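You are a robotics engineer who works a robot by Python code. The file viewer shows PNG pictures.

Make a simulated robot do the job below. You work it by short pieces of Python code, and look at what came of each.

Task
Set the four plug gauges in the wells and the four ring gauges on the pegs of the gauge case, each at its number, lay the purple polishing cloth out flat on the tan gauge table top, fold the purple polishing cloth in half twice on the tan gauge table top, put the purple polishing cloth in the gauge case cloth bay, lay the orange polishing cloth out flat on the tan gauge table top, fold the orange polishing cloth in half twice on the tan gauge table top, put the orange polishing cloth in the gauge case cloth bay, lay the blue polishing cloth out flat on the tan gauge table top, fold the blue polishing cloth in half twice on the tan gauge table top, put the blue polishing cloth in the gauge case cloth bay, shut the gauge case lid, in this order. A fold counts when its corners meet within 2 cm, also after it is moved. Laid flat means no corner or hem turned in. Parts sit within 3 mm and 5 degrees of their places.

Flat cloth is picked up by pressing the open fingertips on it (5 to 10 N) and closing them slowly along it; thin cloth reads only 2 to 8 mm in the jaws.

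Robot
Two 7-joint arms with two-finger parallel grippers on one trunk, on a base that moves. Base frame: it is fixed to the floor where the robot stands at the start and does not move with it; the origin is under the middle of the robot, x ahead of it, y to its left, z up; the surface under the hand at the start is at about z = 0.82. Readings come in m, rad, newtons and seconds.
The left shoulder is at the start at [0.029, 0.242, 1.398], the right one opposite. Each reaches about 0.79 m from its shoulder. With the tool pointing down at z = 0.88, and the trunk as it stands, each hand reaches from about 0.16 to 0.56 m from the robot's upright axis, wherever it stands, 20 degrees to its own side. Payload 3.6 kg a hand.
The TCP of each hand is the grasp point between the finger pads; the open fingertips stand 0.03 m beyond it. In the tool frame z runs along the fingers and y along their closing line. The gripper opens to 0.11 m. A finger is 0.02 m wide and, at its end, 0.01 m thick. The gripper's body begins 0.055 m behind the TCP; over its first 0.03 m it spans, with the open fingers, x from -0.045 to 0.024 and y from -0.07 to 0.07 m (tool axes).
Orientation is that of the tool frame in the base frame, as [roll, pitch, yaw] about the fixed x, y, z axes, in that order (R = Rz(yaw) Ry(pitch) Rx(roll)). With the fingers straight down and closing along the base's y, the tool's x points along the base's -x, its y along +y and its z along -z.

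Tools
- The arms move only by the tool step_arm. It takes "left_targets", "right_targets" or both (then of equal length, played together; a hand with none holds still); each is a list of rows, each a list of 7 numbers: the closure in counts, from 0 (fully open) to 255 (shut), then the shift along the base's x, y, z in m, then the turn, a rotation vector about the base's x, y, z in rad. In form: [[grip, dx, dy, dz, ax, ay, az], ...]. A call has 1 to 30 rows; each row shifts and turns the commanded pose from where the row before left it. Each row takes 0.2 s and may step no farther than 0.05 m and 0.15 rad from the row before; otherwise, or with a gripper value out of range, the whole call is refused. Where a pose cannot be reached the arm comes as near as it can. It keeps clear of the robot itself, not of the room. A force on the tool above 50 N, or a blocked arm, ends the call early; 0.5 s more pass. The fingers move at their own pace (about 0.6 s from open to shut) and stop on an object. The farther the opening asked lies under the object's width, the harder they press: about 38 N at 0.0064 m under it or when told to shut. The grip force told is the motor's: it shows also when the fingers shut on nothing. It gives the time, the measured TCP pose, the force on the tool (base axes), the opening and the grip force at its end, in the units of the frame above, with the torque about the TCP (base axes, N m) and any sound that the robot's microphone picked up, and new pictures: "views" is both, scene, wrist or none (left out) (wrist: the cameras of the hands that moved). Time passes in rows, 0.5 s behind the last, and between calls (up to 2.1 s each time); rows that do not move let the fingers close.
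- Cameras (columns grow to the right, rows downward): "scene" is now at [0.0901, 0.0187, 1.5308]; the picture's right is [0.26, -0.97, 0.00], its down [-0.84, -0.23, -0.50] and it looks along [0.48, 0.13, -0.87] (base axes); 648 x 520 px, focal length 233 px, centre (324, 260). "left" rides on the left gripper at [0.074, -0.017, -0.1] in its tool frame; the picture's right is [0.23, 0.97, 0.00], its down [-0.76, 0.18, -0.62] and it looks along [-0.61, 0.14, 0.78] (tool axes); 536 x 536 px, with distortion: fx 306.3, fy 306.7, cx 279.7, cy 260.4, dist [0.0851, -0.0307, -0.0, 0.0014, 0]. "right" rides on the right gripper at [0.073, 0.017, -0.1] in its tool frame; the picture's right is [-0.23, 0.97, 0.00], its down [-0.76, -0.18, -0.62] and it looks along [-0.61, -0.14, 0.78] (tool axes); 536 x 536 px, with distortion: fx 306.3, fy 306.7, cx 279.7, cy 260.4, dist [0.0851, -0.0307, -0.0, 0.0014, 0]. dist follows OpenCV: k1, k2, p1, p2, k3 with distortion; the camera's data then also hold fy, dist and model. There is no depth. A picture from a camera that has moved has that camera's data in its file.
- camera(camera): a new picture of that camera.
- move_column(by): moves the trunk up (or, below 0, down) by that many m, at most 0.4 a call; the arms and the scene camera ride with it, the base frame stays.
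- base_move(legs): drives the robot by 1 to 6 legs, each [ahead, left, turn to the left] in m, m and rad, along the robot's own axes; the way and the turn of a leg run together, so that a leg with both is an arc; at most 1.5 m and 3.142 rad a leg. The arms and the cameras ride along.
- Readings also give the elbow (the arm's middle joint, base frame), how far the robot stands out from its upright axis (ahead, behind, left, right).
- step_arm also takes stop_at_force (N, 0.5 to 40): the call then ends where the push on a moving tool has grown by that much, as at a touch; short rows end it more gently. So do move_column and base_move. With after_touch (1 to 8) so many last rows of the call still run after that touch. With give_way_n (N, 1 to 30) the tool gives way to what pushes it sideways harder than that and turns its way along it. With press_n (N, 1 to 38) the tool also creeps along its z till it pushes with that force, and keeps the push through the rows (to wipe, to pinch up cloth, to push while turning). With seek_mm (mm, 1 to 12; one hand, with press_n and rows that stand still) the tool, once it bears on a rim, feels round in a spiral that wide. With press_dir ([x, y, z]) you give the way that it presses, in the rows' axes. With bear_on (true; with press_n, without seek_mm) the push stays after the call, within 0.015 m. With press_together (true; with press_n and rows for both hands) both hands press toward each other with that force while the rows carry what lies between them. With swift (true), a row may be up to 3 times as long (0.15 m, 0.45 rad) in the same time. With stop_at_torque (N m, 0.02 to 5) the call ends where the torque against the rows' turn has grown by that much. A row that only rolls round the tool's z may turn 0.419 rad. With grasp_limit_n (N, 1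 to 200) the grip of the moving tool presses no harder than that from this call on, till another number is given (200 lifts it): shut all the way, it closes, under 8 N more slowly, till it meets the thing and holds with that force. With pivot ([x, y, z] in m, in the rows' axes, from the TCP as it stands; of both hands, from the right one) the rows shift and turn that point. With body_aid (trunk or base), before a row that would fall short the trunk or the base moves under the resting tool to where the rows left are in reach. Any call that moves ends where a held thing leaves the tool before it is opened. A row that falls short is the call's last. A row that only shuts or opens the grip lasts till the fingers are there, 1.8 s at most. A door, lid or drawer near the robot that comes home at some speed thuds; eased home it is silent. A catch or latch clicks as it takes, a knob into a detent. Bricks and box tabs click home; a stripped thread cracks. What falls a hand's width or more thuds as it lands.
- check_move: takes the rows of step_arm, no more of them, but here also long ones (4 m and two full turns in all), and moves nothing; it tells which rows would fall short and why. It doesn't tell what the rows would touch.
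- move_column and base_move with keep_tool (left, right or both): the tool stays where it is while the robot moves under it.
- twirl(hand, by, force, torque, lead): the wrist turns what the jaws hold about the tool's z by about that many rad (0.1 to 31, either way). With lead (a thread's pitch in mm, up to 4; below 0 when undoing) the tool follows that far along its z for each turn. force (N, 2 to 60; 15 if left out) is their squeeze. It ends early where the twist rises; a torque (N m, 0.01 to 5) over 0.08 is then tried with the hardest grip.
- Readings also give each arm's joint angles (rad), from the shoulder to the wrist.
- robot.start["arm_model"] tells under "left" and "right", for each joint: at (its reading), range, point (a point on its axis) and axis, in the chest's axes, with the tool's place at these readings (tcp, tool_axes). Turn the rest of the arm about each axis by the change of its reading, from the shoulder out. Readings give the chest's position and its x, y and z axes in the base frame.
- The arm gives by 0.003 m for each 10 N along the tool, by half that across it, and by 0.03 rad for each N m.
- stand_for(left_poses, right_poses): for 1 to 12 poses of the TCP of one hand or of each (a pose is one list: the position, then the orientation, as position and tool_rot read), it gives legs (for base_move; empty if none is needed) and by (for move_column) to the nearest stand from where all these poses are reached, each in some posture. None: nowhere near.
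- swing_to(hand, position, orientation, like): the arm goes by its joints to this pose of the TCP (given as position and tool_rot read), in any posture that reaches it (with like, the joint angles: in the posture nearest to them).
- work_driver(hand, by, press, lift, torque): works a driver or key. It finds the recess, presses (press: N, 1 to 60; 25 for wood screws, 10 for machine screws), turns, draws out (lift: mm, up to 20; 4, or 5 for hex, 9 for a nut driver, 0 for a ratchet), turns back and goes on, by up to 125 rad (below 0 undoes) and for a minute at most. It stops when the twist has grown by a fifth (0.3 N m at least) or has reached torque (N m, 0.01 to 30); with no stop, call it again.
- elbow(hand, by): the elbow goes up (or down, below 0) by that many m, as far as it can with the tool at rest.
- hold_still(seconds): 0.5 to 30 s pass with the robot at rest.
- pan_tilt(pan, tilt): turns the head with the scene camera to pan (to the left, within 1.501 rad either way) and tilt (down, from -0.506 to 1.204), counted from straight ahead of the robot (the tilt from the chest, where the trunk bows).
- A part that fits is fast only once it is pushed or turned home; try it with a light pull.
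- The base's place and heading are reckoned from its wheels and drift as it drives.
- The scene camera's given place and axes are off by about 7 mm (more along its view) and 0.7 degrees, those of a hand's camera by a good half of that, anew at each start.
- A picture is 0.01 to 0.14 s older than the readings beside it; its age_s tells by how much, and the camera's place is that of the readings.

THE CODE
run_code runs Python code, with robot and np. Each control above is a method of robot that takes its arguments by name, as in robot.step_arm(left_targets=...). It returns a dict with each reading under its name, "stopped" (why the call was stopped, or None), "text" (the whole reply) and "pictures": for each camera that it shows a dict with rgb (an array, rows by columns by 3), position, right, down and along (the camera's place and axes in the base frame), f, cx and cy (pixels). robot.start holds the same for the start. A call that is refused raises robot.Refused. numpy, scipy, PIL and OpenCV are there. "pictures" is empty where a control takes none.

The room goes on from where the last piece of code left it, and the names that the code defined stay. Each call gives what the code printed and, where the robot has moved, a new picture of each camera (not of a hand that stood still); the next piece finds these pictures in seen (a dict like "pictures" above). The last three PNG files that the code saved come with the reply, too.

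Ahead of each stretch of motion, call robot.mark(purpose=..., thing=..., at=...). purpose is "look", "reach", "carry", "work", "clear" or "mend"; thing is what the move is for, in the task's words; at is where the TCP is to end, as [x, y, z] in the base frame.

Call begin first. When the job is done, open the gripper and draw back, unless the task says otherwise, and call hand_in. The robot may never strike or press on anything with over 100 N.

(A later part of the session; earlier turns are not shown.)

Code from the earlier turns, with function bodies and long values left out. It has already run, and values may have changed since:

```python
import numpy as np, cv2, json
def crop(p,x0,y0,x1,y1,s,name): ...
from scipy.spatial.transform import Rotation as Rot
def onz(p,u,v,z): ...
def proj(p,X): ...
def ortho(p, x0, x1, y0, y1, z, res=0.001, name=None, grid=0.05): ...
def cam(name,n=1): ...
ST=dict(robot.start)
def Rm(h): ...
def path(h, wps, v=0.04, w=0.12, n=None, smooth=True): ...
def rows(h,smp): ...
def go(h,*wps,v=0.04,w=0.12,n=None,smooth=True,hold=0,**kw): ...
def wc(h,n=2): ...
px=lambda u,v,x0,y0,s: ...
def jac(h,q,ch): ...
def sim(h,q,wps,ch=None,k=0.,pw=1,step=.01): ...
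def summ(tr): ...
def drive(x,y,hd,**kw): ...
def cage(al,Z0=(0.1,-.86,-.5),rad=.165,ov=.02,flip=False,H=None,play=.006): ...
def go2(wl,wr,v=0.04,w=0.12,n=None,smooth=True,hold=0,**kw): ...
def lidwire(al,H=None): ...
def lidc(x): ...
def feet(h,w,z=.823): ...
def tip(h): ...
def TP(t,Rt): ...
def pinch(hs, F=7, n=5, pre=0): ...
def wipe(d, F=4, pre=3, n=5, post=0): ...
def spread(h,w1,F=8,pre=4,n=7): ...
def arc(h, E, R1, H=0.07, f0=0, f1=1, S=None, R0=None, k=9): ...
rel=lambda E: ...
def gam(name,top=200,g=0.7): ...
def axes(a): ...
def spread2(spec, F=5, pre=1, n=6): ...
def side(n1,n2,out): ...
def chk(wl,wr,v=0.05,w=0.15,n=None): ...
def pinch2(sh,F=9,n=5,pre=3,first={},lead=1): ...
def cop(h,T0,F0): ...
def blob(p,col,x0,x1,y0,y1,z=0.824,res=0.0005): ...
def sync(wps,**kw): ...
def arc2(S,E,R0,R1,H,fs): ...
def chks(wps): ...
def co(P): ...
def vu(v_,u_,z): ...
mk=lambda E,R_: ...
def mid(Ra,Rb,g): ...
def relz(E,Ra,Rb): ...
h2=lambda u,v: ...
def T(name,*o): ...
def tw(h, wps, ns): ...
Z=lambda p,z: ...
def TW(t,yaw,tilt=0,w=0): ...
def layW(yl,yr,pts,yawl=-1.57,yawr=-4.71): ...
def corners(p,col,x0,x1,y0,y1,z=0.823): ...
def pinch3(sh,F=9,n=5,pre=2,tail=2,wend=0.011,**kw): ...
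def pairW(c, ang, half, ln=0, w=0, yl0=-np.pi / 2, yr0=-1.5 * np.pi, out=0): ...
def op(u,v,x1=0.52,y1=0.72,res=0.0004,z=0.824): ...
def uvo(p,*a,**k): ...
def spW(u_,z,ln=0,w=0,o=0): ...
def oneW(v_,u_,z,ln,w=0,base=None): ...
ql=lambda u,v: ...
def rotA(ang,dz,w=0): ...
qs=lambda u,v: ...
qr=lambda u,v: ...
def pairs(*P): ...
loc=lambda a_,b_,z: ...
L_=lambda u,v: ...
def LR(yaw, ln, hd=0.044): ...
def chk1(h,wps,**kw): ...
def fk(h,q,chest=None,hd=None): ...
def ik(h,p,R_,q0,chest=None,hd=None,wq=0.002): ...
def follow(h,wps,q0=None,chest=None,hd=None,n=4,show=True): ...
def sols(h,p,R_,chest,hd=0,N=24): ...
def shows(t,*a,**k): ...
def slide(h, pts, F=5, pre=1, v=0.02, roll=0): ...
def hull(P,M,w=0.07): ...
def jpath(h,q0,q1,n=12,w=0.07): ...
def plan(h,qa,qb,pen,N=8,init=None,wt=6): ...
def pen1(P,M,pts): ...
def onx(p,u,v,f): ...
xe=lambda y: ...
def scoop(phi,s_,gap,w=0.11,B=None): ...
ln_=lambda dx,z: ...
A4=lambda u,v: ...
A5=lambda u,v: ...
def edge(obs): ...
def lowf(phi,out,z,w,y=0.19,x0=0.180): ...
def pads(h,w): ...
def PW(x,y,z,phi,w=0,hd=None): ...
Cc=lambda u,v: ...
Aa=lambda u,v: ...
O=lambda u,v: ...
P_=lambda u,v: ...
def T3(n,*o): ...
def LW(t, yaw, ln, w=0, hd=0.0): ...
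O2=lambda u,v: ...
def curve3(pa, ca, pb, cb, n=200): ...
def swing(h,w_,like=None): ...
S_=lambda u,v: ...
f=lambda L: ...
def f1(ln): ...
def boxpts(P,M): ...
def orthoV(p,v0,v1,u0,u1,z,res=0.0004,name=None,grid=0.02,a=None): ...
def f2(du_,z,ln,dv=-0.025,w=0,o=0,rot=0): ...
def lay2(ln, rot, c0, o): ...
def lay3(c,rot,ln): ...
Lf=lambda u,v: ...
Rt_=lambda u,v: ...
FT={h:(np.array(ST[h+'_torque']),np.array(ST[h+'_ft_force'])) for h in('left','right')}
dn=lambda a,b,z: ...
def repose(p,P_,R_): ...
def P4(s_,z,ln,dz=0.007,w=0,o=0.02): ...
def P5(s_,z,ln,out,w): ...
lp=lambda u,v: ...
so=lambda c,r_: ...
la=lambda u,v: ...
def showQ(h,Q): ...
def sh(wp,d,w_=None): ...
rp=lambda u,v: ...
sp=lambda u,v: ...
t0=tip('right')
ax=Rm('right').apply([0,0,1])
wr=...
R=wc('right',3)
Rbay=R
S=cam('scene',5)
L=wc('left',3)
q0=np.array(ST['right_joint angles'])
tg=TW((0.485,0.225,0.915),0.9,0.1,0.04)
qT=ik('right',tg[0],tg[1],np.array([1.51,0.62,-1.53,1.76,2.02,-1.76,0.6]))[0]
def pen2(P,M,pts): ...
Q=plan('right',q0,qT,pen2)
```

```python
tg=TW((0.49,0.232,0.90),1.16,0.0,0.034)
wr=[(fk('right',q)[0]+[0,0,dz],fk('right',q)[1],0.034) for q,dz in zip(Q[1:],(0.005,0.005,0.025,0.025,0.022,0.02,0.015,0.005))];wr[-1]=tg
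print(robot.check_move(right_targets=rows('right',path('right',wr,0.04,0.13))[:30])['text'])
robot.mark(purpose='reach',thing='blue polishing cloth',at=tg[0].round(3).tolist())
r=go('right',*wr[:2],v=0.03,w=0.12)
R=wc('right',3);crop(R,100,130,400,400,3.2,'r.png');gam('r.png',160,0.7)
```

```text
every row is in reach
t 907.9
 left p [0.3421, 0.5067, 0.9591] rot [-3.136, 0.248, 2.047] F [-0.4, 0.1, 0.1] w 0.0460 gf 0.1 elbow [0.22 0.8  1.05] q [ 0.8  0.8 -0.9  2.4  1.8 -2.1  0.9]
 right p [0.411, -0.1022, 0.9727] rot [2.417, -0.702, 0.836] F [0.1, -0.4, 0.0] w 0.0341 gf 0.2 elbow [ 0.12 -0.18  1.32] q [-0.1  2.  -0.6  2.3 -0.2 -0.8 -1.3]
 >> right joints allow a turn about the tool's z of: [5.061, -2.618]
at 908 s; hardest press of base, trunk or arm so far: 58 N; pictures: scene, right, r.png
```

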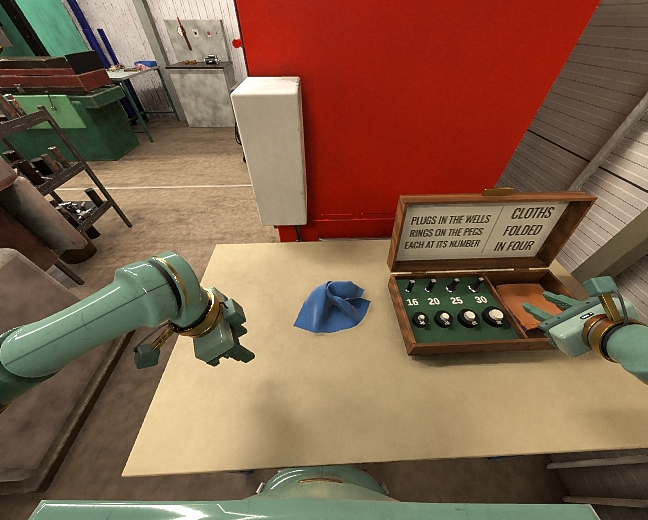

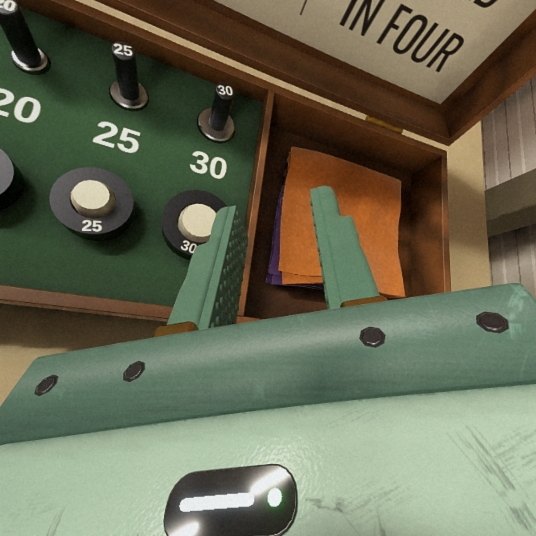

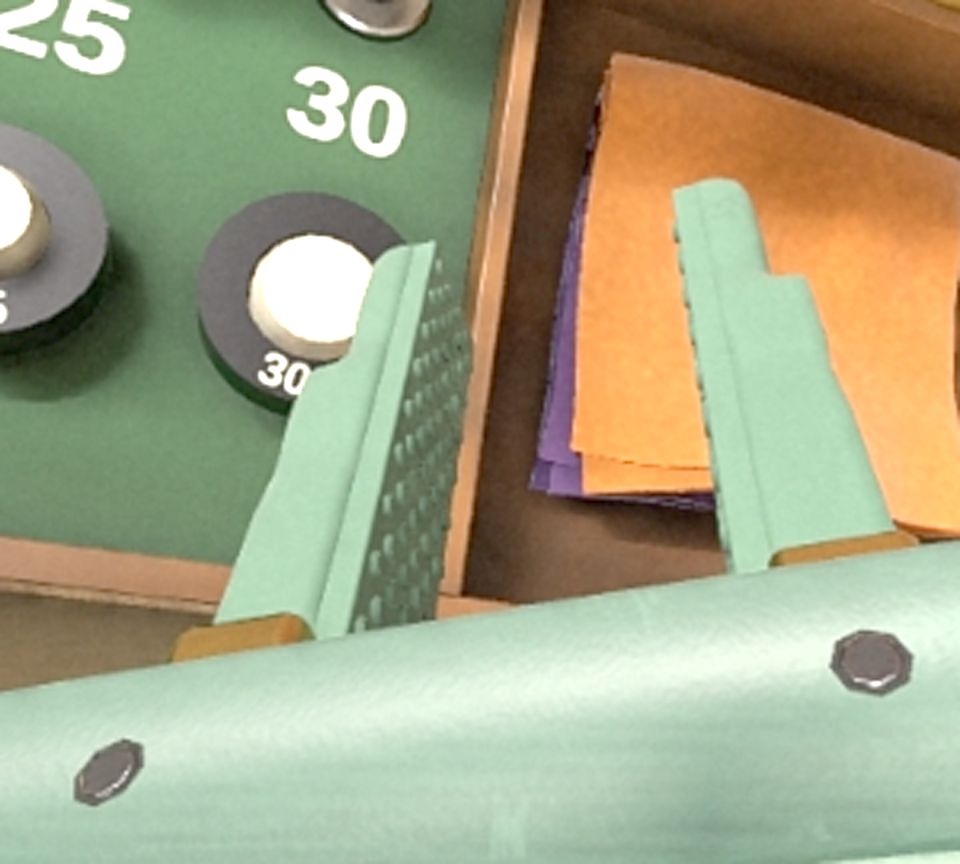

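```python
r0=lambda u,v:(Rbay,*px(u,v,60,0,2.4));r1=lambda u,v:(R,*px(u,v,100,130,3.2))
U2=T3('U2',r0(295,258),r1(571,450));U1=T3('U1',r0(265,300),r1(583,494));T3('purple',r0(222,245),r1(530,489))
Rp=repose(R,[0.4507,-0.2012,0.8716],Rot.from_euler('xyz',[2.147,-0.002,1.611]))
for nm,a in(('L1',(303,417)),('L2',(327,447)),('U1',(320,410)),('U2',(344,318))):
    print(nm,[onz(Rp,*px(*a,60,0,2.6),z).round(4) for z in(0.836,0.842,0.848,0.854)])
crop(Rbay,150,80,240,260,5,'a.png');gam('a.png',140,0.7);crop(R,255,200,345,310,8,'b.png');gam('b.png',140,0.7)
```

```text
U2 [ 0.4409 -0.1452  0.8422] [0.0009, 0.0009]
U1 [ 0.4305 -0.1515  0.8395] [0.001, 0.001]
purple [ 0.4313 -0.1397  0.8276] [0.0009, 0.0009]
L1 [array([ 0.4459, -0.1615,  0.836 ]), array([ 0.4417, -0.1597,  0.842 ]), array([ 0.4375, -0.158 ,  0.848 ]), array([ 0.4333, -0.1562,  0.854 ])]
L2 [array([ 0.4478, -0.1668,  0.836 ]), array([ 0.4435, -0.1648,  0.842 ]), array([ 0.4392, -0.1627,  0.848 ]), array([ 0.4349, -0.1606,  0.854 ])]
U1 [array([ 0.4491, -0.1617,  0.836 ]), array([ 0.4448, -0.16  ,  0.842 ]), array([ 0.4404, -0.1582,  0.848 ]), array([ 0.436 , -0.1564,  0.854 ])]
U2 [array([ 0.4595, -0.152 ,  0.836 ]), array([ 0.4545, -0.1508,  0.842 ]), array([ 0.4496, -0.1496,  0.848 ]), array([ 0.4446, -0.1484,  0.854 ])]
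at 908 s; hardest press of base, trunk or arm so far: 58 N; pictures: a.png, b.png
```

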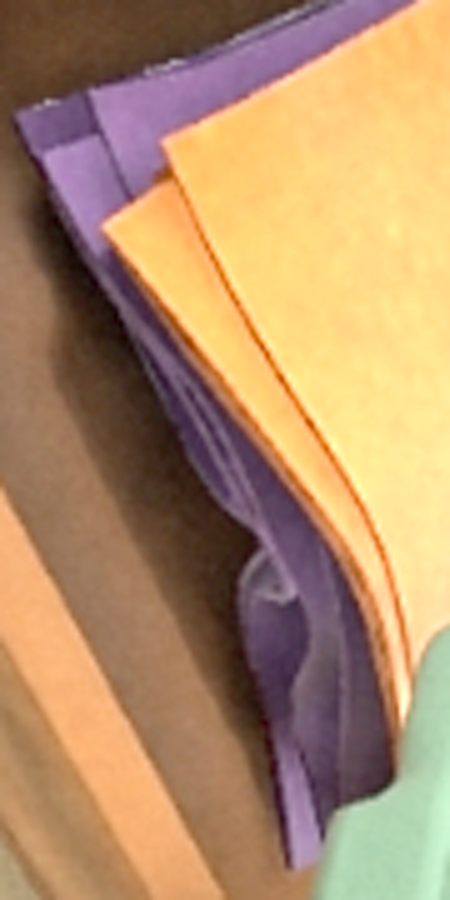

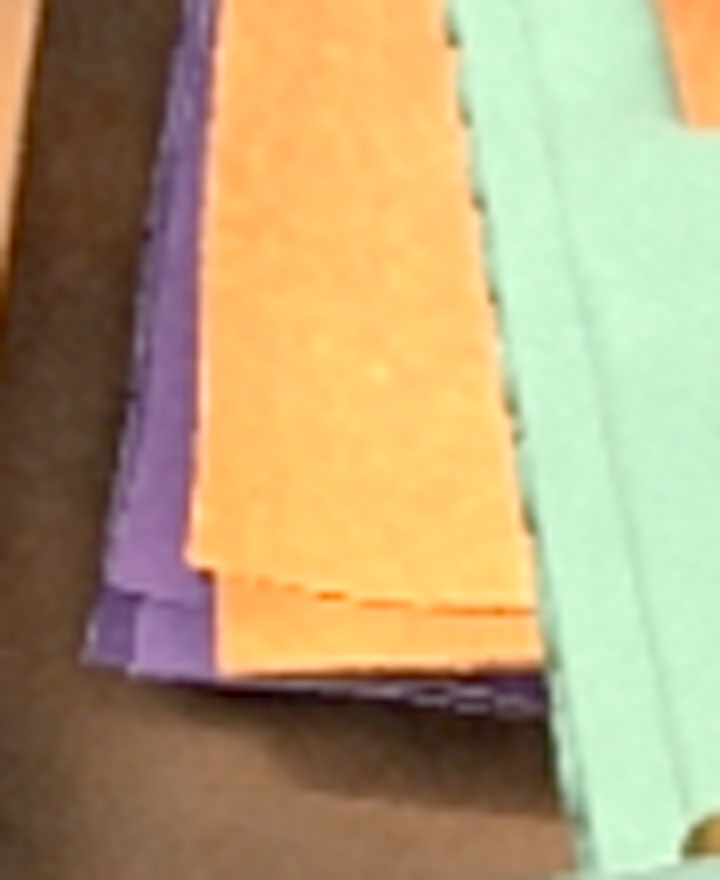

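```python
R=wc('right',8);print(R['position'],Rbay['position'])
im=ortho(R,0.42,0.58,-0.18,-0.12,0.841,0.00015,'a.png',0.01);gam('a.png',130,0.7)
im=ortho(Rbay,0.42,0.58,-0.18,-0.12,0.841,0.00015,'b.png',0.01);gam('b.png',130,0.7);side('a.png','b.png','ab.png')
ortho(R,0.41,0.59,-0.30,-0.12,0.843,0.0002,'c.png',0.02);gam('c.png',150,0.7)
```

```text
[ 0.3715 -0.0658  1.086 ] [ 0.3397 -0.118   1.0258]
at 908 s; hardest press of base, trunk or arm so far: 58 N; pictures: ab.png, c.png
```

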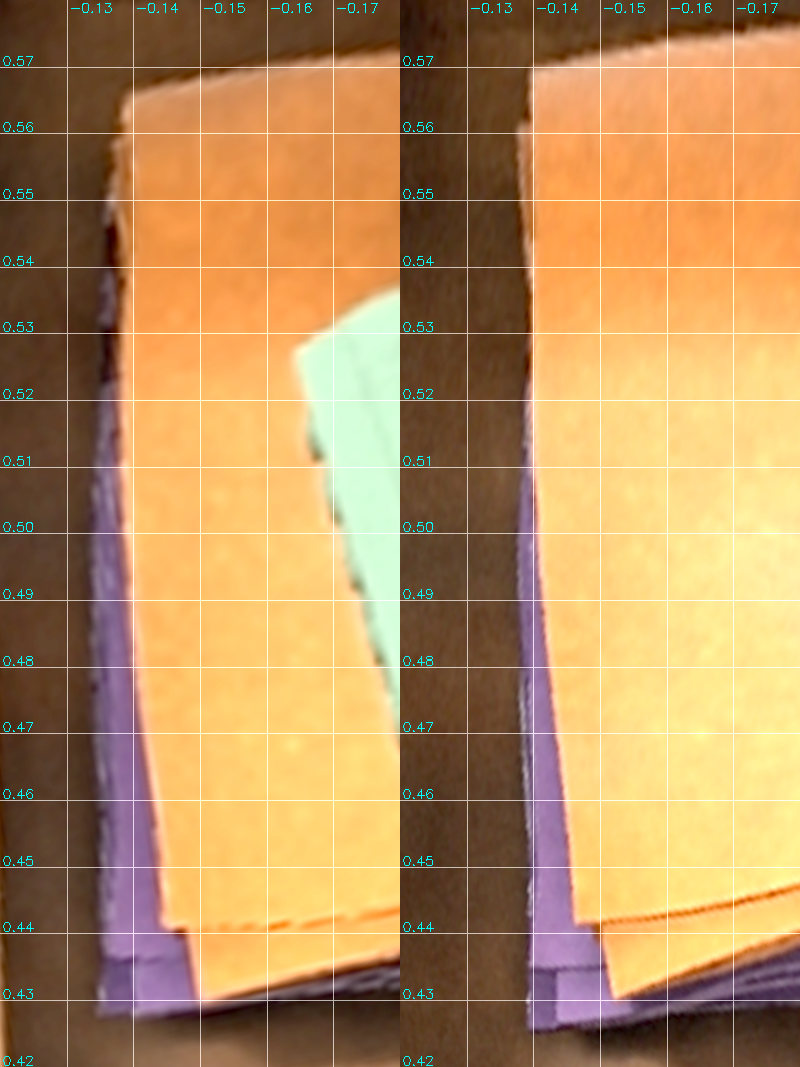

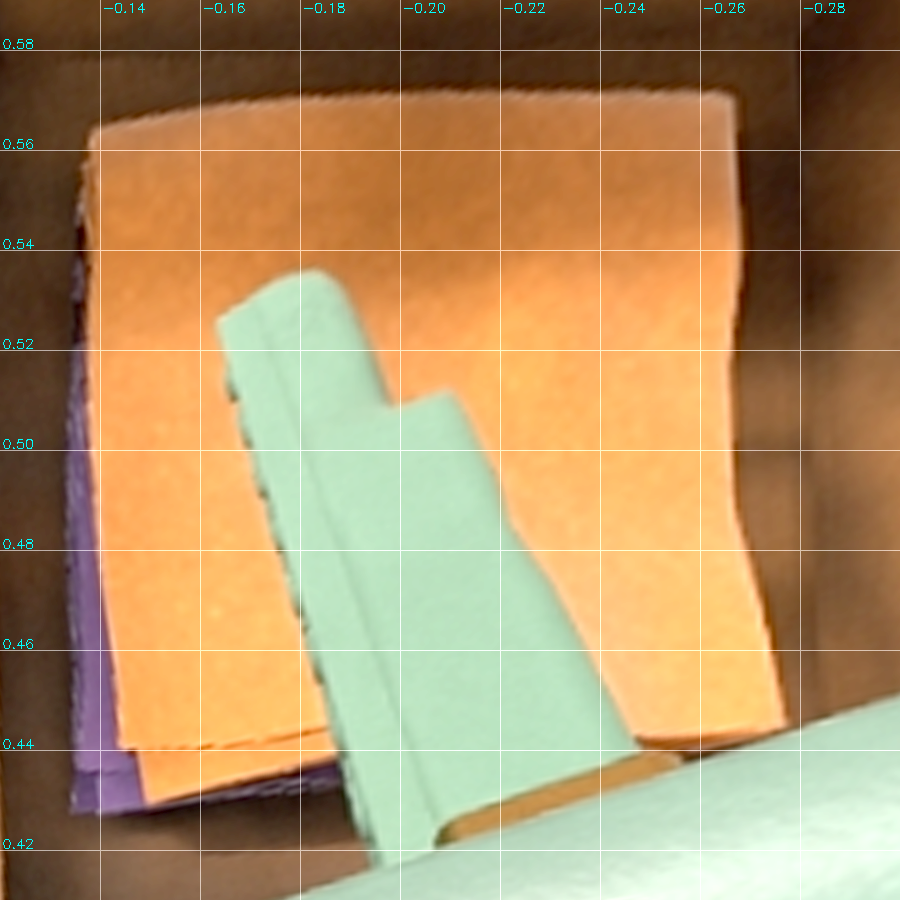

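```python
P0=np.array([0.443,-0.147,0.838]);best=[]
for y in(-0.06,-0.02,0.02,0.06):
  for hd_ in(-0.9,-0.6,-0.3):
    for roll in(-1.57,-2.0,-2.4,-2.9):
      for pit in(0.3,0.5):
        R_=LR(roll,np.pi/2-pit,hd_);t=np.array([0.44,y,0.95]);p=TP(t,R_);H=hull(p,R_,0.08);p[2]+=0.918-H[:,2].min()
        Rq=repose(R,p,R_);uv=proj(Rq,[P0,P0+[0.05,0,0]]);c=Rq['position']-P0
        ok=all(20<u<516 and 20<v<300-0.17*(u-268)*1 -15 for u,v in uv)
        if ok:
            q,e,pts=ik('right',p,R_,np.array(ST['right_joint angles']))
            if e<0.002 and pts[3][1]>-0.2: best.append((round(float(np.degrees(np.arctan2(c[2],c[1]))),1),round(float(np.linalg.norm(c)),3),y,hd_,roll,pit,uv.round(0).tolist(),p.round(3).tolist(),q.round(1).tolist()))
for b in sorted(best)[:12]: print(b)
```

```text
(33.1, 0.396, 0.06, -0.9, -2.0, 0.3, [[291.0, 239.0], [279.0, 202.0]], [0.422, 0.082, 0.98], [0.2, 0.3, -0.6, 2.2, -0.2, -2.3, -2.3])
(34.9, 0.354, 0.02, -0.6, -1.57, 0.5, [[254.0, 263.0], [266.0, 223.0]], [0.418, 0.035, 0.976], [-1.1, 2.5, 0.5, 2.4, 1.2, -2.2, -1.3])
(36.6, 0.363, 0.02, -0.9, -2.0, 0.3, [[273.0, 244.0], [259.0, 204.0]], [0.422, 0.042, 0.98], [0.2, 0.4, -0.6, 2.3, -0.1, -2.3, -2.3])
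(36.7, 0.392, 0.06, -0.9, -2.4, 0.3, [[338.0, 226.0], [314.0, 195.0]], [0.422, 0.082, 0.979], [0.2, 0.2, -0.6, 2.2, -0.3, -2.2, -2.0])
(37.8, 0.37, 0.06, -0.9, -2.9, 0.3, [[397.0, 174.0], [356.0, 156.0]], [0.422, 0.082, 0.959], [0.1, 0.2, -0.6, 2.2, -0.4, -2.1, -1.6])
(38.2, 0.326, -0.02, -0.9, -1.57, 0.5, [[241.0, 217.0], [245.0, 168.0]], [0.424, 0.001, 0.976], [-1.1, 2.5, 0.5, 2.3, 1.5, -2.2, -1.2])
(39.1, 0.323, -0.02, -0.6, -1.57, 0.5, [[234.0, 253.0], [247.0, 209.0]], [0.418, -0.005, 0.976], [-1.0, 2.4, 0.3, 2.4, 1.0, -2.0, -1.4])
(40.0, 0.358, 0.06, -0.6, -2.9, 0.3, [[451.0, 204.0], [412.0, 176.0]], [0.416, 0.076, 0.959], [0.1, 0.5, -0.6, 2.3, -0.2, -2.0, -1.6])
(40.1, 0.354, 0.02, -0.6, -2.0, 0.5, [[310.0, 263.0], [308.0, 220.0]], [0.418, 0.035, 0.976], [-1.1, 2.5, 0.5, 2.4, 1.2, -2.2, -0.9])
(40.3, 0.288, -0.06, -0.6, -1.57, 0.3, [[181.0, 256.0], [191.0, 205.0]], [0.416, -0.044, 0.975], [-1.1, 2.4, 0.2, 2.4, 0.9, -2.2, -1.2])
(40.5, 0.36, 0.02, -0.9, -2.4, 0.3, [[320.0, 237.0], [294.0, 204.0]], [0.422, 0.042, 0.979], [0.2, 0.3, -0.5, 2.2, -0.2, -2.2, -2.0])
(41.3, 0.315, -0.02, -0.3, -1.57, 0.5, [[221.0, 287.0], [242.0, 247.0]], [0.415, -0.012, 0.976], [-0.8, 2.2, 0.1, 2.5, 0.4, -1.7, -1.7])
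at 908 s; hardest press of base, trunk or arm so far: 58 N; pictures: none, as the robot has not moved
```

```python
R_=LR(-2.9,np.pi/2-0.33,-0.75);p=TP((0.44,0.03,0.955),R_);print(hull(p,R_,0.04)[:,2].min(),proj(repose(R,p,R_),[P0]))
q=follow('right',[(p,R_,0.034)],n=8);jp=fk('right',q)[2];print(np.round(jp,2))
t_=robot.check_move(right_targets=rows('right',path('right',[(p,R_,0.034)],0.04,0.13)))['text'];print(t_)
if 'short' not in t_:
    r=go('right',(p,R_,0.034),v=0.04,w=0.13)
    R=wc('right',8);uv=proj(R,[P0])[0].astype(int);print(uv,R['position'])
    crop(R,uv[0]-90,uv[1]-80,uv[0]+50,uv[1]+50,7,'r.png');gam('r.png',150,0.7)
    ortho(R,0.42,0.58,-0.19,-0.11,0.841,0.00015,'a.png',0.01);gam('a.png',130,0.7)
```

```text
0.9253643184755841 [[405.5716 199.9834]]
    [ 0.13  0.45 -0.56  2.3  -0.13 -2.09 -1.53] 0.0 elbow [ 0.09 -0.01  0.93]
[[ 0.06  0.18  1.21]
 [ 0.06  0.11  1.21]
 [ 0.06  0.07  1.13]
 [ 0.09 -0.01  0.93]
 [ 0.16  0.05  0.94]
 [ 0.29  0.17  1.03]
 [ 0.33  0.14  1.01]]
every row is in reach
t 910.1
 left p [0.3421, 0.5068, 0.9591] rot [-3.136, 0.248, 2.047] F [-0.2, 0.3, 0.1] w 0.0460 gf 0.0 elbow [0.22 0.8  1.05] q [ 0.8  0.8 -0.9  2.4  1.8 -2.1  0.9]
 right p [0.4192, 0.0498, 0.9647] rot [2.517, -1.169, -0.087] F [0.0, -0.1, 0.2] w 0.0341 gf 0.0 elbow [ 0.09 -0.01  0.92] q [ 0.1  0.4 -0.6  2.3 -0.1 -2.1 -1.5]
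 >> right joints allow a turn about the tool's z of: [2.269, -2.443]
[404 200] [0.3673 0.099  1.0681]
at 910 s; hardest press of base, trunk or arm so far: 58 N; pictures: scene, right, r.png, a.png
```

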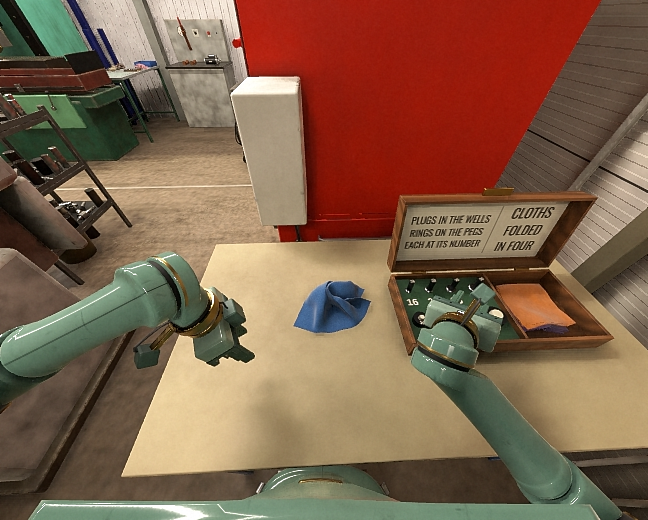

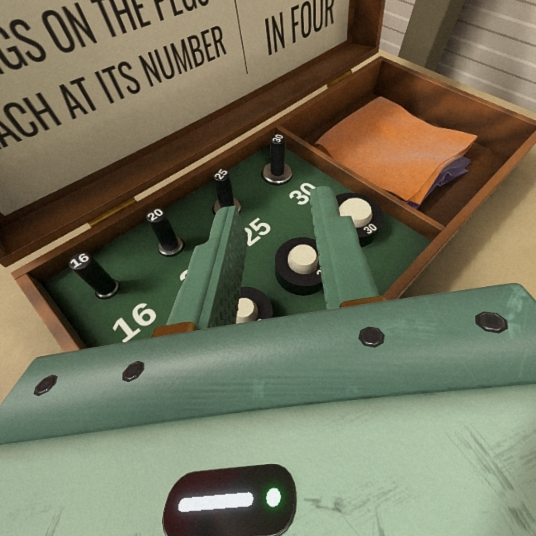

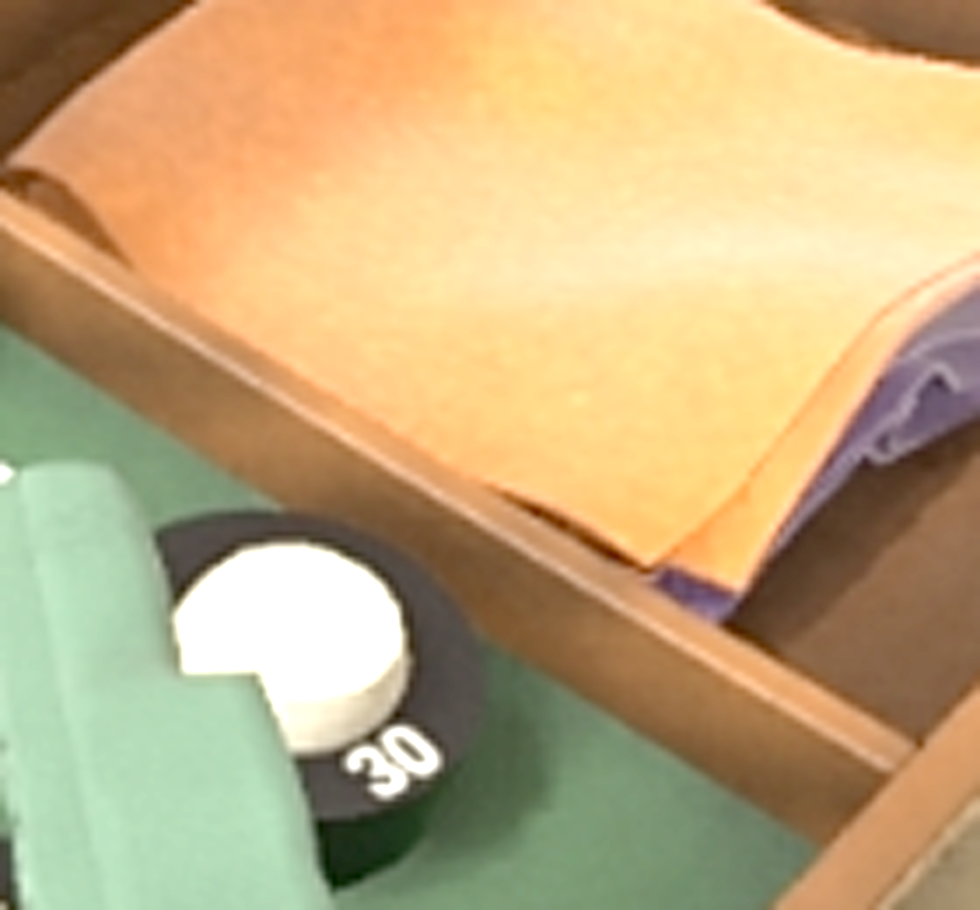

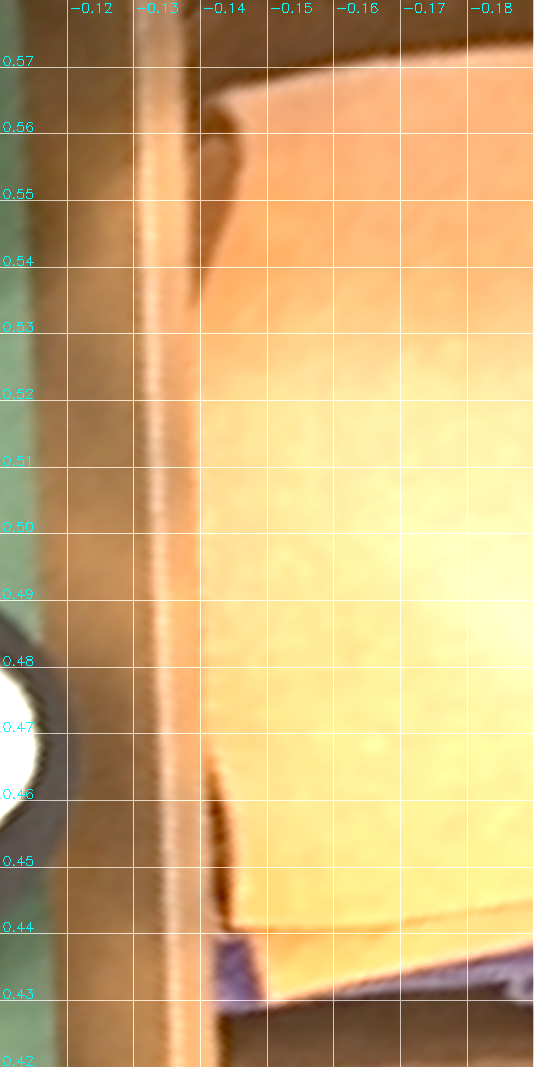

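```python
for nm,a in(('strip',(560,520)),('strip2',(600,545)),('purple',(690,598)),('purple shade',(850,450)),('divider',(560,560)),('orange shade',(70,215))):
    u,v=px(*a,uv[0]-90,uv[1]-80,7);print(nm,R['rgb'][int(round(v)),int(round(u))])
crop(R,uv[0]-25,uv[1]-20,uv[0]+25,uv[1]+15,20,'r.png');gam('r.png',120,0.55)
q0=np.array(ST['right_joint angles']);qT=ik('right',tg[0],tg[1],qT)[0]
def pen3(P,M,pts):
    H=hull(P,M,0.04);e=pts[3];return 40*np.r_[np.maximum(0,np.minimum(0.925-H[:,2],0.19-H[:,1])),np.maximum(0,H[:,0]-0.57),max(0,-0.19-e[1]),max(0,min(e[0]-0.09,0.98-e[2]))]
Q=plan('right',q0,qT,pen3,N=6);showQ('right',Q)
```

```text
strip [59 21  0]
strip2 [63 26  2]
purple [43 26 39]
purple shade [74 60 73]
divider [114  78  52]
orange shade [72 35 12]
[ 0.12  0.44 -0.55  2.3  -0.15 -2.08 -1.55] [0.44  0.031 0.955] [ 0.69 -0.65 -0.32] [ 0.09 -0.01  0.92] 0.925
[ 0.53  0.64 -0.89  2.29  0.57 -2.28 -0.84] [0.477 0.11  0.938] [ 0.75 -0.36 -0.56] [ 0.19 -0.06  0.98] 0.923
[ 0.76  0.46 -1.07  2.15  0.9  -2.36 -0.34] [0.484 0.215 0.92 ] [ 0.68 -0.18 -0.71] [ 0.25 -0.01  0.99] 0.896
[ 0.96  0.49 -1.18  2.04  1.21 -2.32  0.03] [0.492 0.219 0.907] [ 0.54 -0.17 -0.82] [ 0.29 -0.01  1.03] 0.885
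[ 1.15  0.5  -1.29  1.92  1.48 -2.19  0.29] [0.494 0.223 0.901] [ 0.37 -0.14 -0.92] [ 0.31 -0.02  1.07] 0.884
[ 1.33  0.5  -1.42  1.78  1.71 -2.01  0.46] [0.492 0.227 0.899] [ 0.18 -0.09 -0.98] [ 0.33 -0.02  1.11] 0.89
[ 1.47  0.5  -1.56  1.64  1.93 -1.8   0.54] [0.49  0.232 0.9  ] [ 0.  0. -1.] [ 0.34 -0.02  1.15] 0.9
at 910 s; hardest press of base, trunk or arm so far: 58 N; pictures: r.png
```

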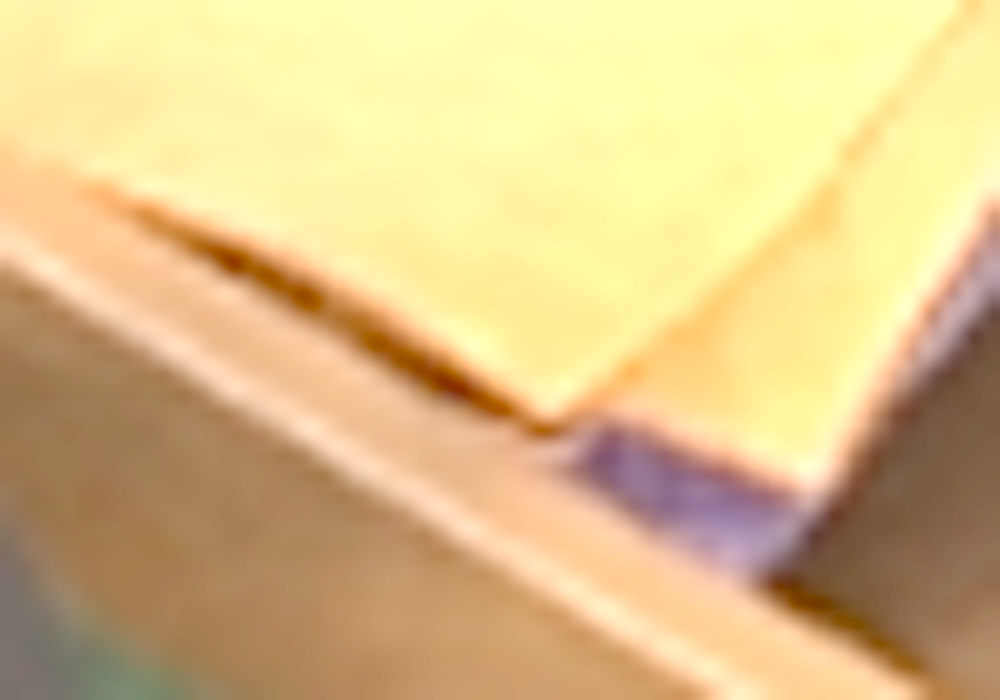

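```python
wr=[(fk('right',q)[0]+[0,0,dz],fk('right',q)[1],0.034) for q,dz in zip(Q[1:],(0.005,0.02,0.025,0.022,0.012,0))]
wr[1]=sh(wr[1],(0,-0.04,0));wr[2]=sh(wr[2],(0,-0.015,0));wr[-1]=TW((0.49,0.232,0.895),1.16,0.0,0.034)
wl=[TW((0.435,0.42,0.895),-0.3,0.0,0.034)]
n,t_=chk(wl,wr,v=0.04,w=0.13);print(n,t_)
if 'short' not in t_:
    r=go2(wl,wr,n=n)
    L=wc('left',2);R=wc('right',2)
    crop(L,0,0,536,400,1.6,'l.png');crop(R,0,0,536,400,1.6,'r.png');side('l.png','r.png','lr.png')
    ortho(L,0.40,0.56,0.32,0.46,0.822,0.0002,'a.png',0.02);ortho(R,0.42,0.58,0.19,0.33,0.822,0.0002,'b.png',0.02);side('a.png','b.png','ab.png')
```

```text
19 every row is in reach
t 916.5
 left p [0.4343, 0.4196, 0.9254] rot [-3.14, 0.0, 2.845] F [-0.6, 0.1, -0.2] w 0.0341 gf 0.1 elbow [0.32 0.68 1.07] q [ 1.2  0.4 -1.2  1.8  1.9 -2.2  1.8]
 right p [0.4904, 0.2316, 0.924] rot [-3.141, 0.005, -1.986] F [-0.6, -0.5, 0.3] w 0.0341 gf 0.1 elbow [ 0.33 -0.01  1.08] q [ 1.2  0.5 -1.2  1.6  1.9 -2.1  0.6]
 >> left joints allow a turn about the tool's z of: [5.061, -1.396]
 >> right joints allow a turn about the tool's z of: [2.443, -3.84]
Traceback (most recent call last):
  File "code425", line 9, in <module>
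    ortho(L,0.40,0.56,0.32,0.46,0.822,0.0002,'a.png',0.02);ortho(R,0.42,0.58,0.19,0.33,0.822,0.0002,'b.png',0.02);side('a.png','b.png','ab.png')
                                                                                                                  ~~~~^^^^^^^^^^^^^^^^^^^^^^^^^^
  File "code125", line 8, in side
    Image.fromarray(np.hstack([np.array(Image.open(n1)),np.array(Image.open(n2))])).save(out);os.remove(n1);os.remove(n2)
                    ~~~~~~~~~^^^^^^^^^^^^^^^^^^^^^^^^^^^^^^^^^^^^^^^^^^^^^^^^^^^^^
ValueError: all the input array dimensions except for the concatenation axis must match exactly, but along dimension 0, the array at index 0 has size 801 and the array at index 1 has size 800
at 917 s; hardest press of base, trunk or arm so far: 58 N; pictures: scene, right, left, lr.png, a.png, b.png
```

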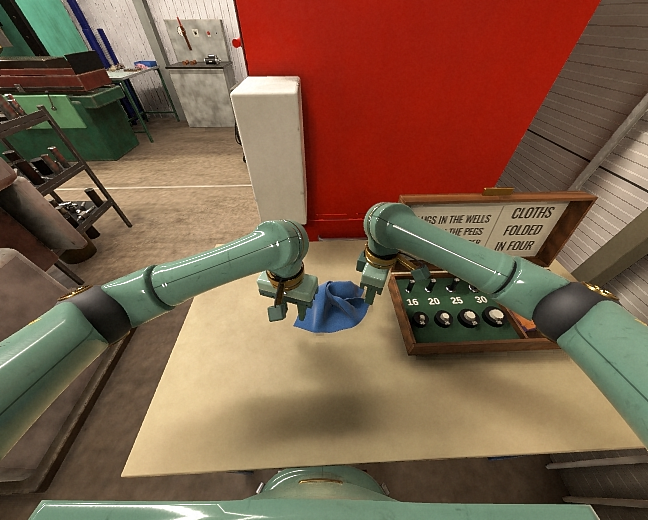

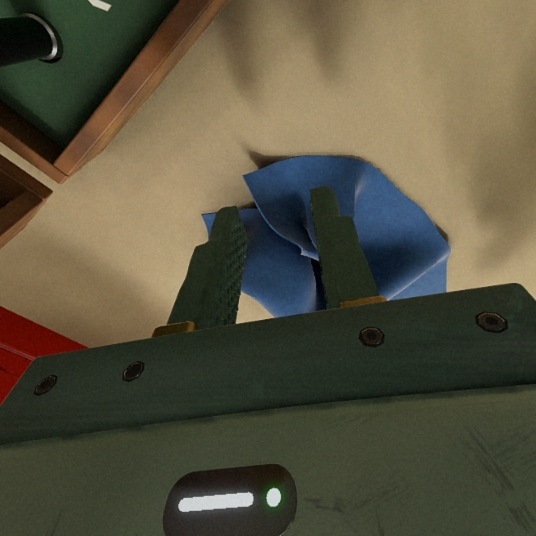

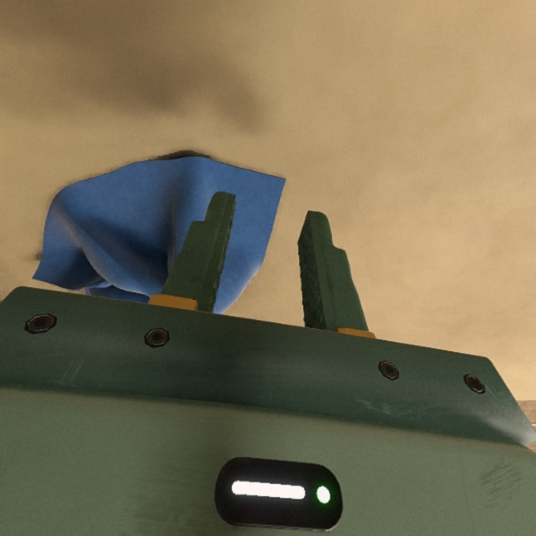

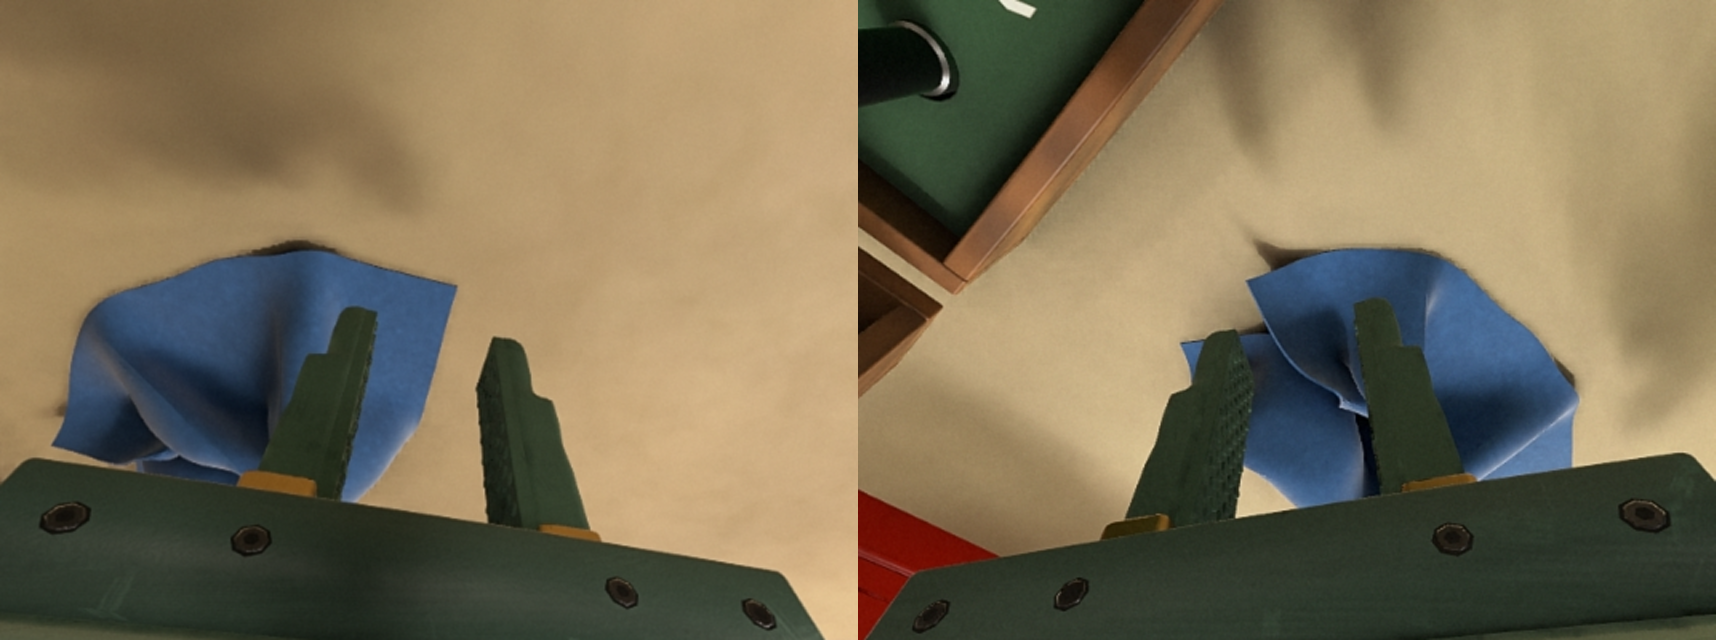

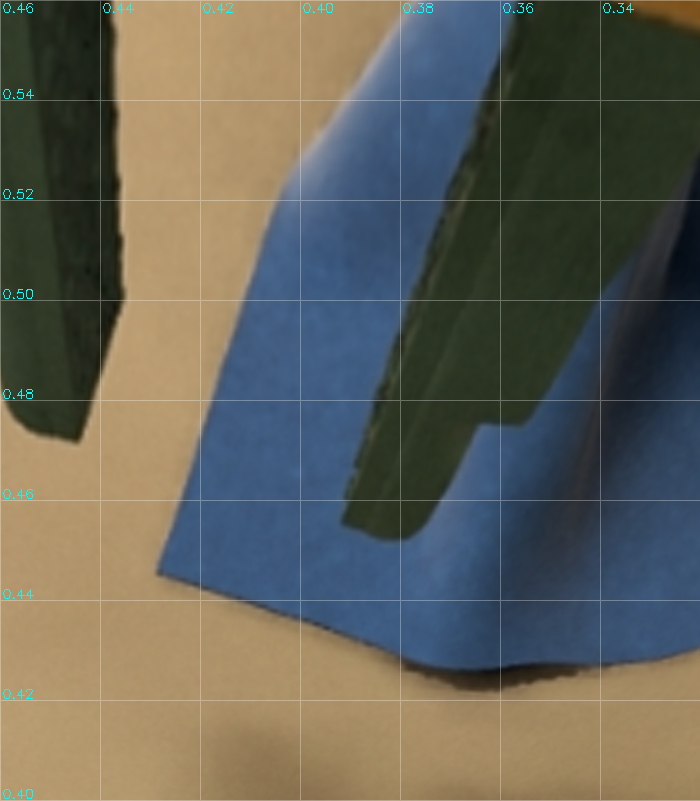

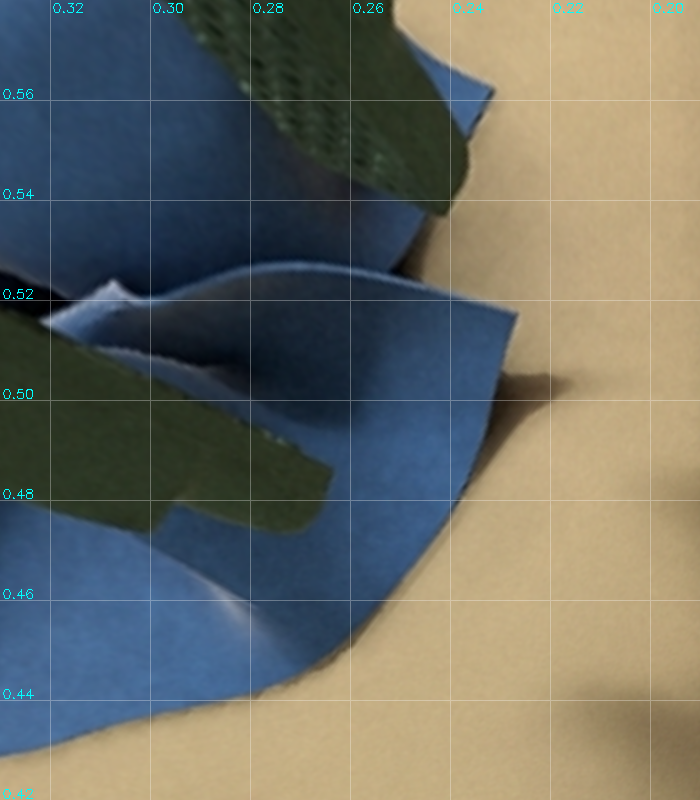

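```python
crop(L,20,200,150,310,7,'a.png');gam('a.png',160,0.65);crop(R,230,140,360,270,7,'b.png');gam('b.png',140,0.65)
```

```text
at 917 s; hardest press of base, trunk or arm so far: 58 N; pictures: a.png, b.png
```

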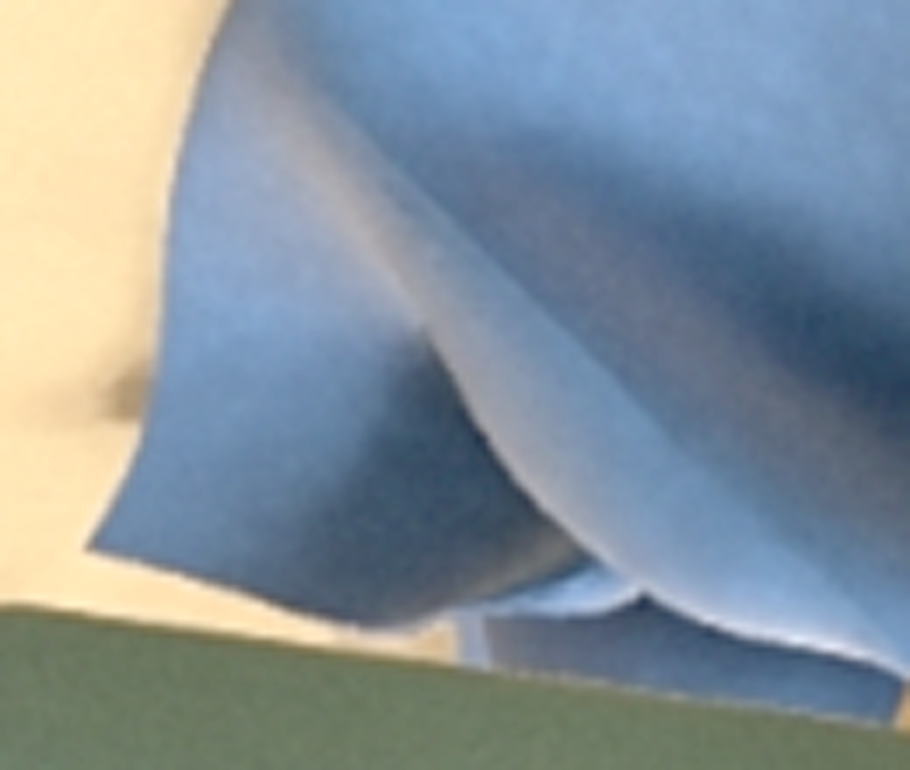

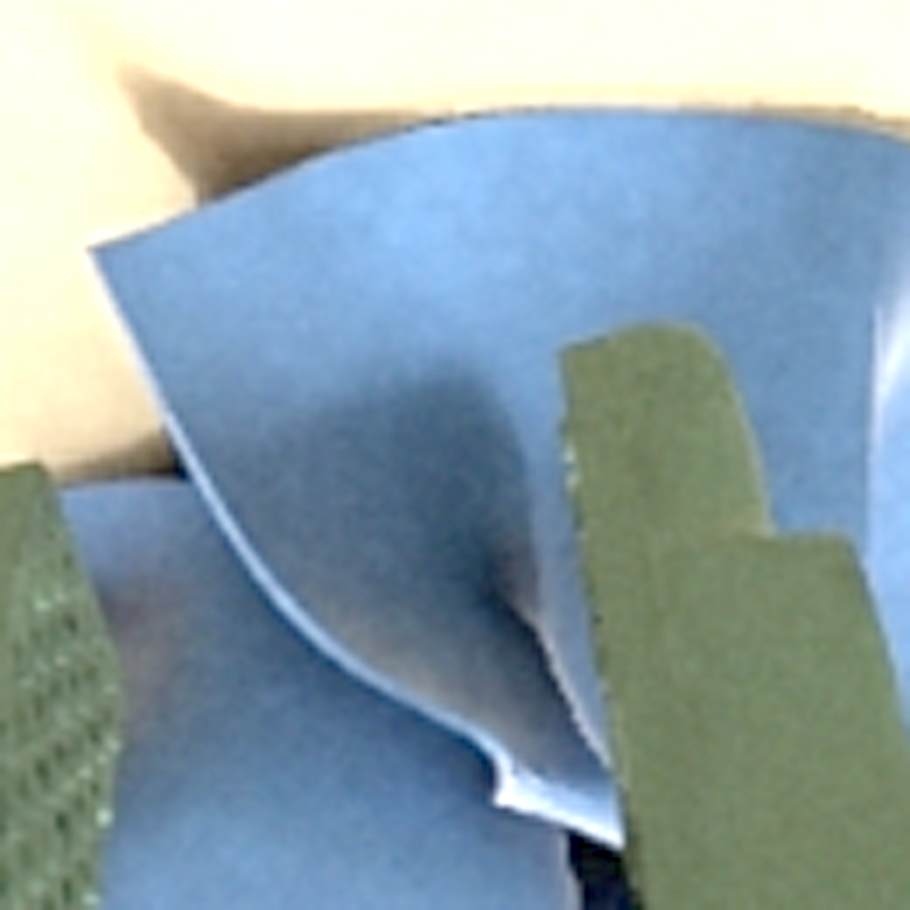

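```python
la=lambda a:px(*a,20,200,7);ra=lambda a:px(*a,230,140,7)
B_=T3('B',(L,*la((86,548))),(R,*ra((88,247))))
print('top hem');h1=curve3(R,[ra(a) for a in((200,205),(320,158),(450,118),(600,106),(750,110),(900,135))],L,[la(a) for a in((86,548),(135,460),(155,370),(165,250),(185,130),(230,5),(300,-90))])
print('side hem');h2=curve3(R,[ra(a) for a in((150,385),(210,505),(280,605),(370,680),(480,745))],L,[la(a) for a in((86,548),(200,580),(300,612),(380,630),(450,610),(530,585),(595,565))])
A_=onz(L,*px(457,286,0,0,1.6),0.8225);print('A',A_)
```

```text
B [0.5113 0.2223 0.8371] [0.0004, 0.0004]
top hem
(258.14285714285717, 168.85714285714286) [0.5033 0.2277 0.8296] [0.0, 0.0]
(275.2857142857143, 162.14285714285714) [0.4931 0.2325 0.8246] [0.0001, 0.0001]
(293.8571428571429, 156.42857142857142) [0.4817 0.2378 0.8214] [0.0001, 0.0001]
(315.2857142857143, 154.71428571428572) [0.4699 0.2457 0.8205] [0.0, 0.0]
(336.7142857142857, 155.28571428571428) [0.4588 0.2548 0.82  ] [0.0, 0.0]
(358.1428571428571, 158.85714285714286) [0.4488 0.2654 0.8203] [0.0, 0.0]
side hem
(251.0, 194.57142857142856) [0.5152 0.2355 0.8393] [0.0, 0.0]
(259.57142857142856, 211.71428571428572) [0.5173 0.2472 0.843 ] [0.0, 0.0]
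(269.57142857142856, 226.0) [0.5187 0.2599 0.8431] [0.0, 0.0]
(282.42857142857144, 236.71428571428572) [0.518  0.2746 0.8387] [0.0007, 0.0007]
(298.1428571428571, 246.0) [0.5092 0.2811 0.8501] [0.0008, 0.0008]
A [0.4454 0.4289 0.8225]
at 917 s; hardest press of base, trunk or arm so far: 58 N; pictures: none, as the robot has not moved
```

```python
FT['left']=(np.array(ST['left_torque']),np.array(ST['left_ft_force']))
wl=[TW((0.4486,0.3989,0.852),-0.324,0,0.03),TW((0.4486,0.3989,0.8265),-0.324,0,0.03)]
wr=[TW((0.506,0.2355,0.862),1.42,0,0.038),TW((0.506,0.2355,0.829),1.42,0,0.038)]
W={'left':tw('left',wl,(3,3))+[wl[-1]],'right':tw('right',wr,(3,3))+[wr[-1]]};t_=chks(W);print(t_)
if 'short' not in t_:
    r=sync(W)
    L=wc('left',2);R=wc('right',2)
    crop(L,150,130,390,290,3.5,'l.png');crop(R,150,130,390,290,3.5,'r.png');side('l.png','r.png','lr.png');gam('lr.png',170,0.7)
```

```text
every row is in reach
t 918.1
 left p [0.448, 0.399, 0.8558] rot [3.14, -0.002, 2.815] F [-0.2, -0.1, 0.1] w 0.0309 gf 0.0 elbow [0.31 0.65 1.02] q [ 1.   0.3 -1.2  1.6  1.6 -2.1  1.5]
 right p [0.5055, 0.2349, 0.8594] rot [-3.138, -0.004, -1.716] F [-0.4, -0.2, 0.0] w 0.0372 gf 0.1 elbow [0.31 0.02 1.05] q [ 1.1  0.4 -1.2  1.5  1.6 -2.   0.2]
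 >> left joints allow a turn about the tool's z of: [4.538, -1.396]
 >> right joints allow a turn about the tool's z of: [2.793, -3.142]
at 918 s; hardest press of base, trunk or arm so far: 58 N; pictures: scene, right, left, lr.png
```

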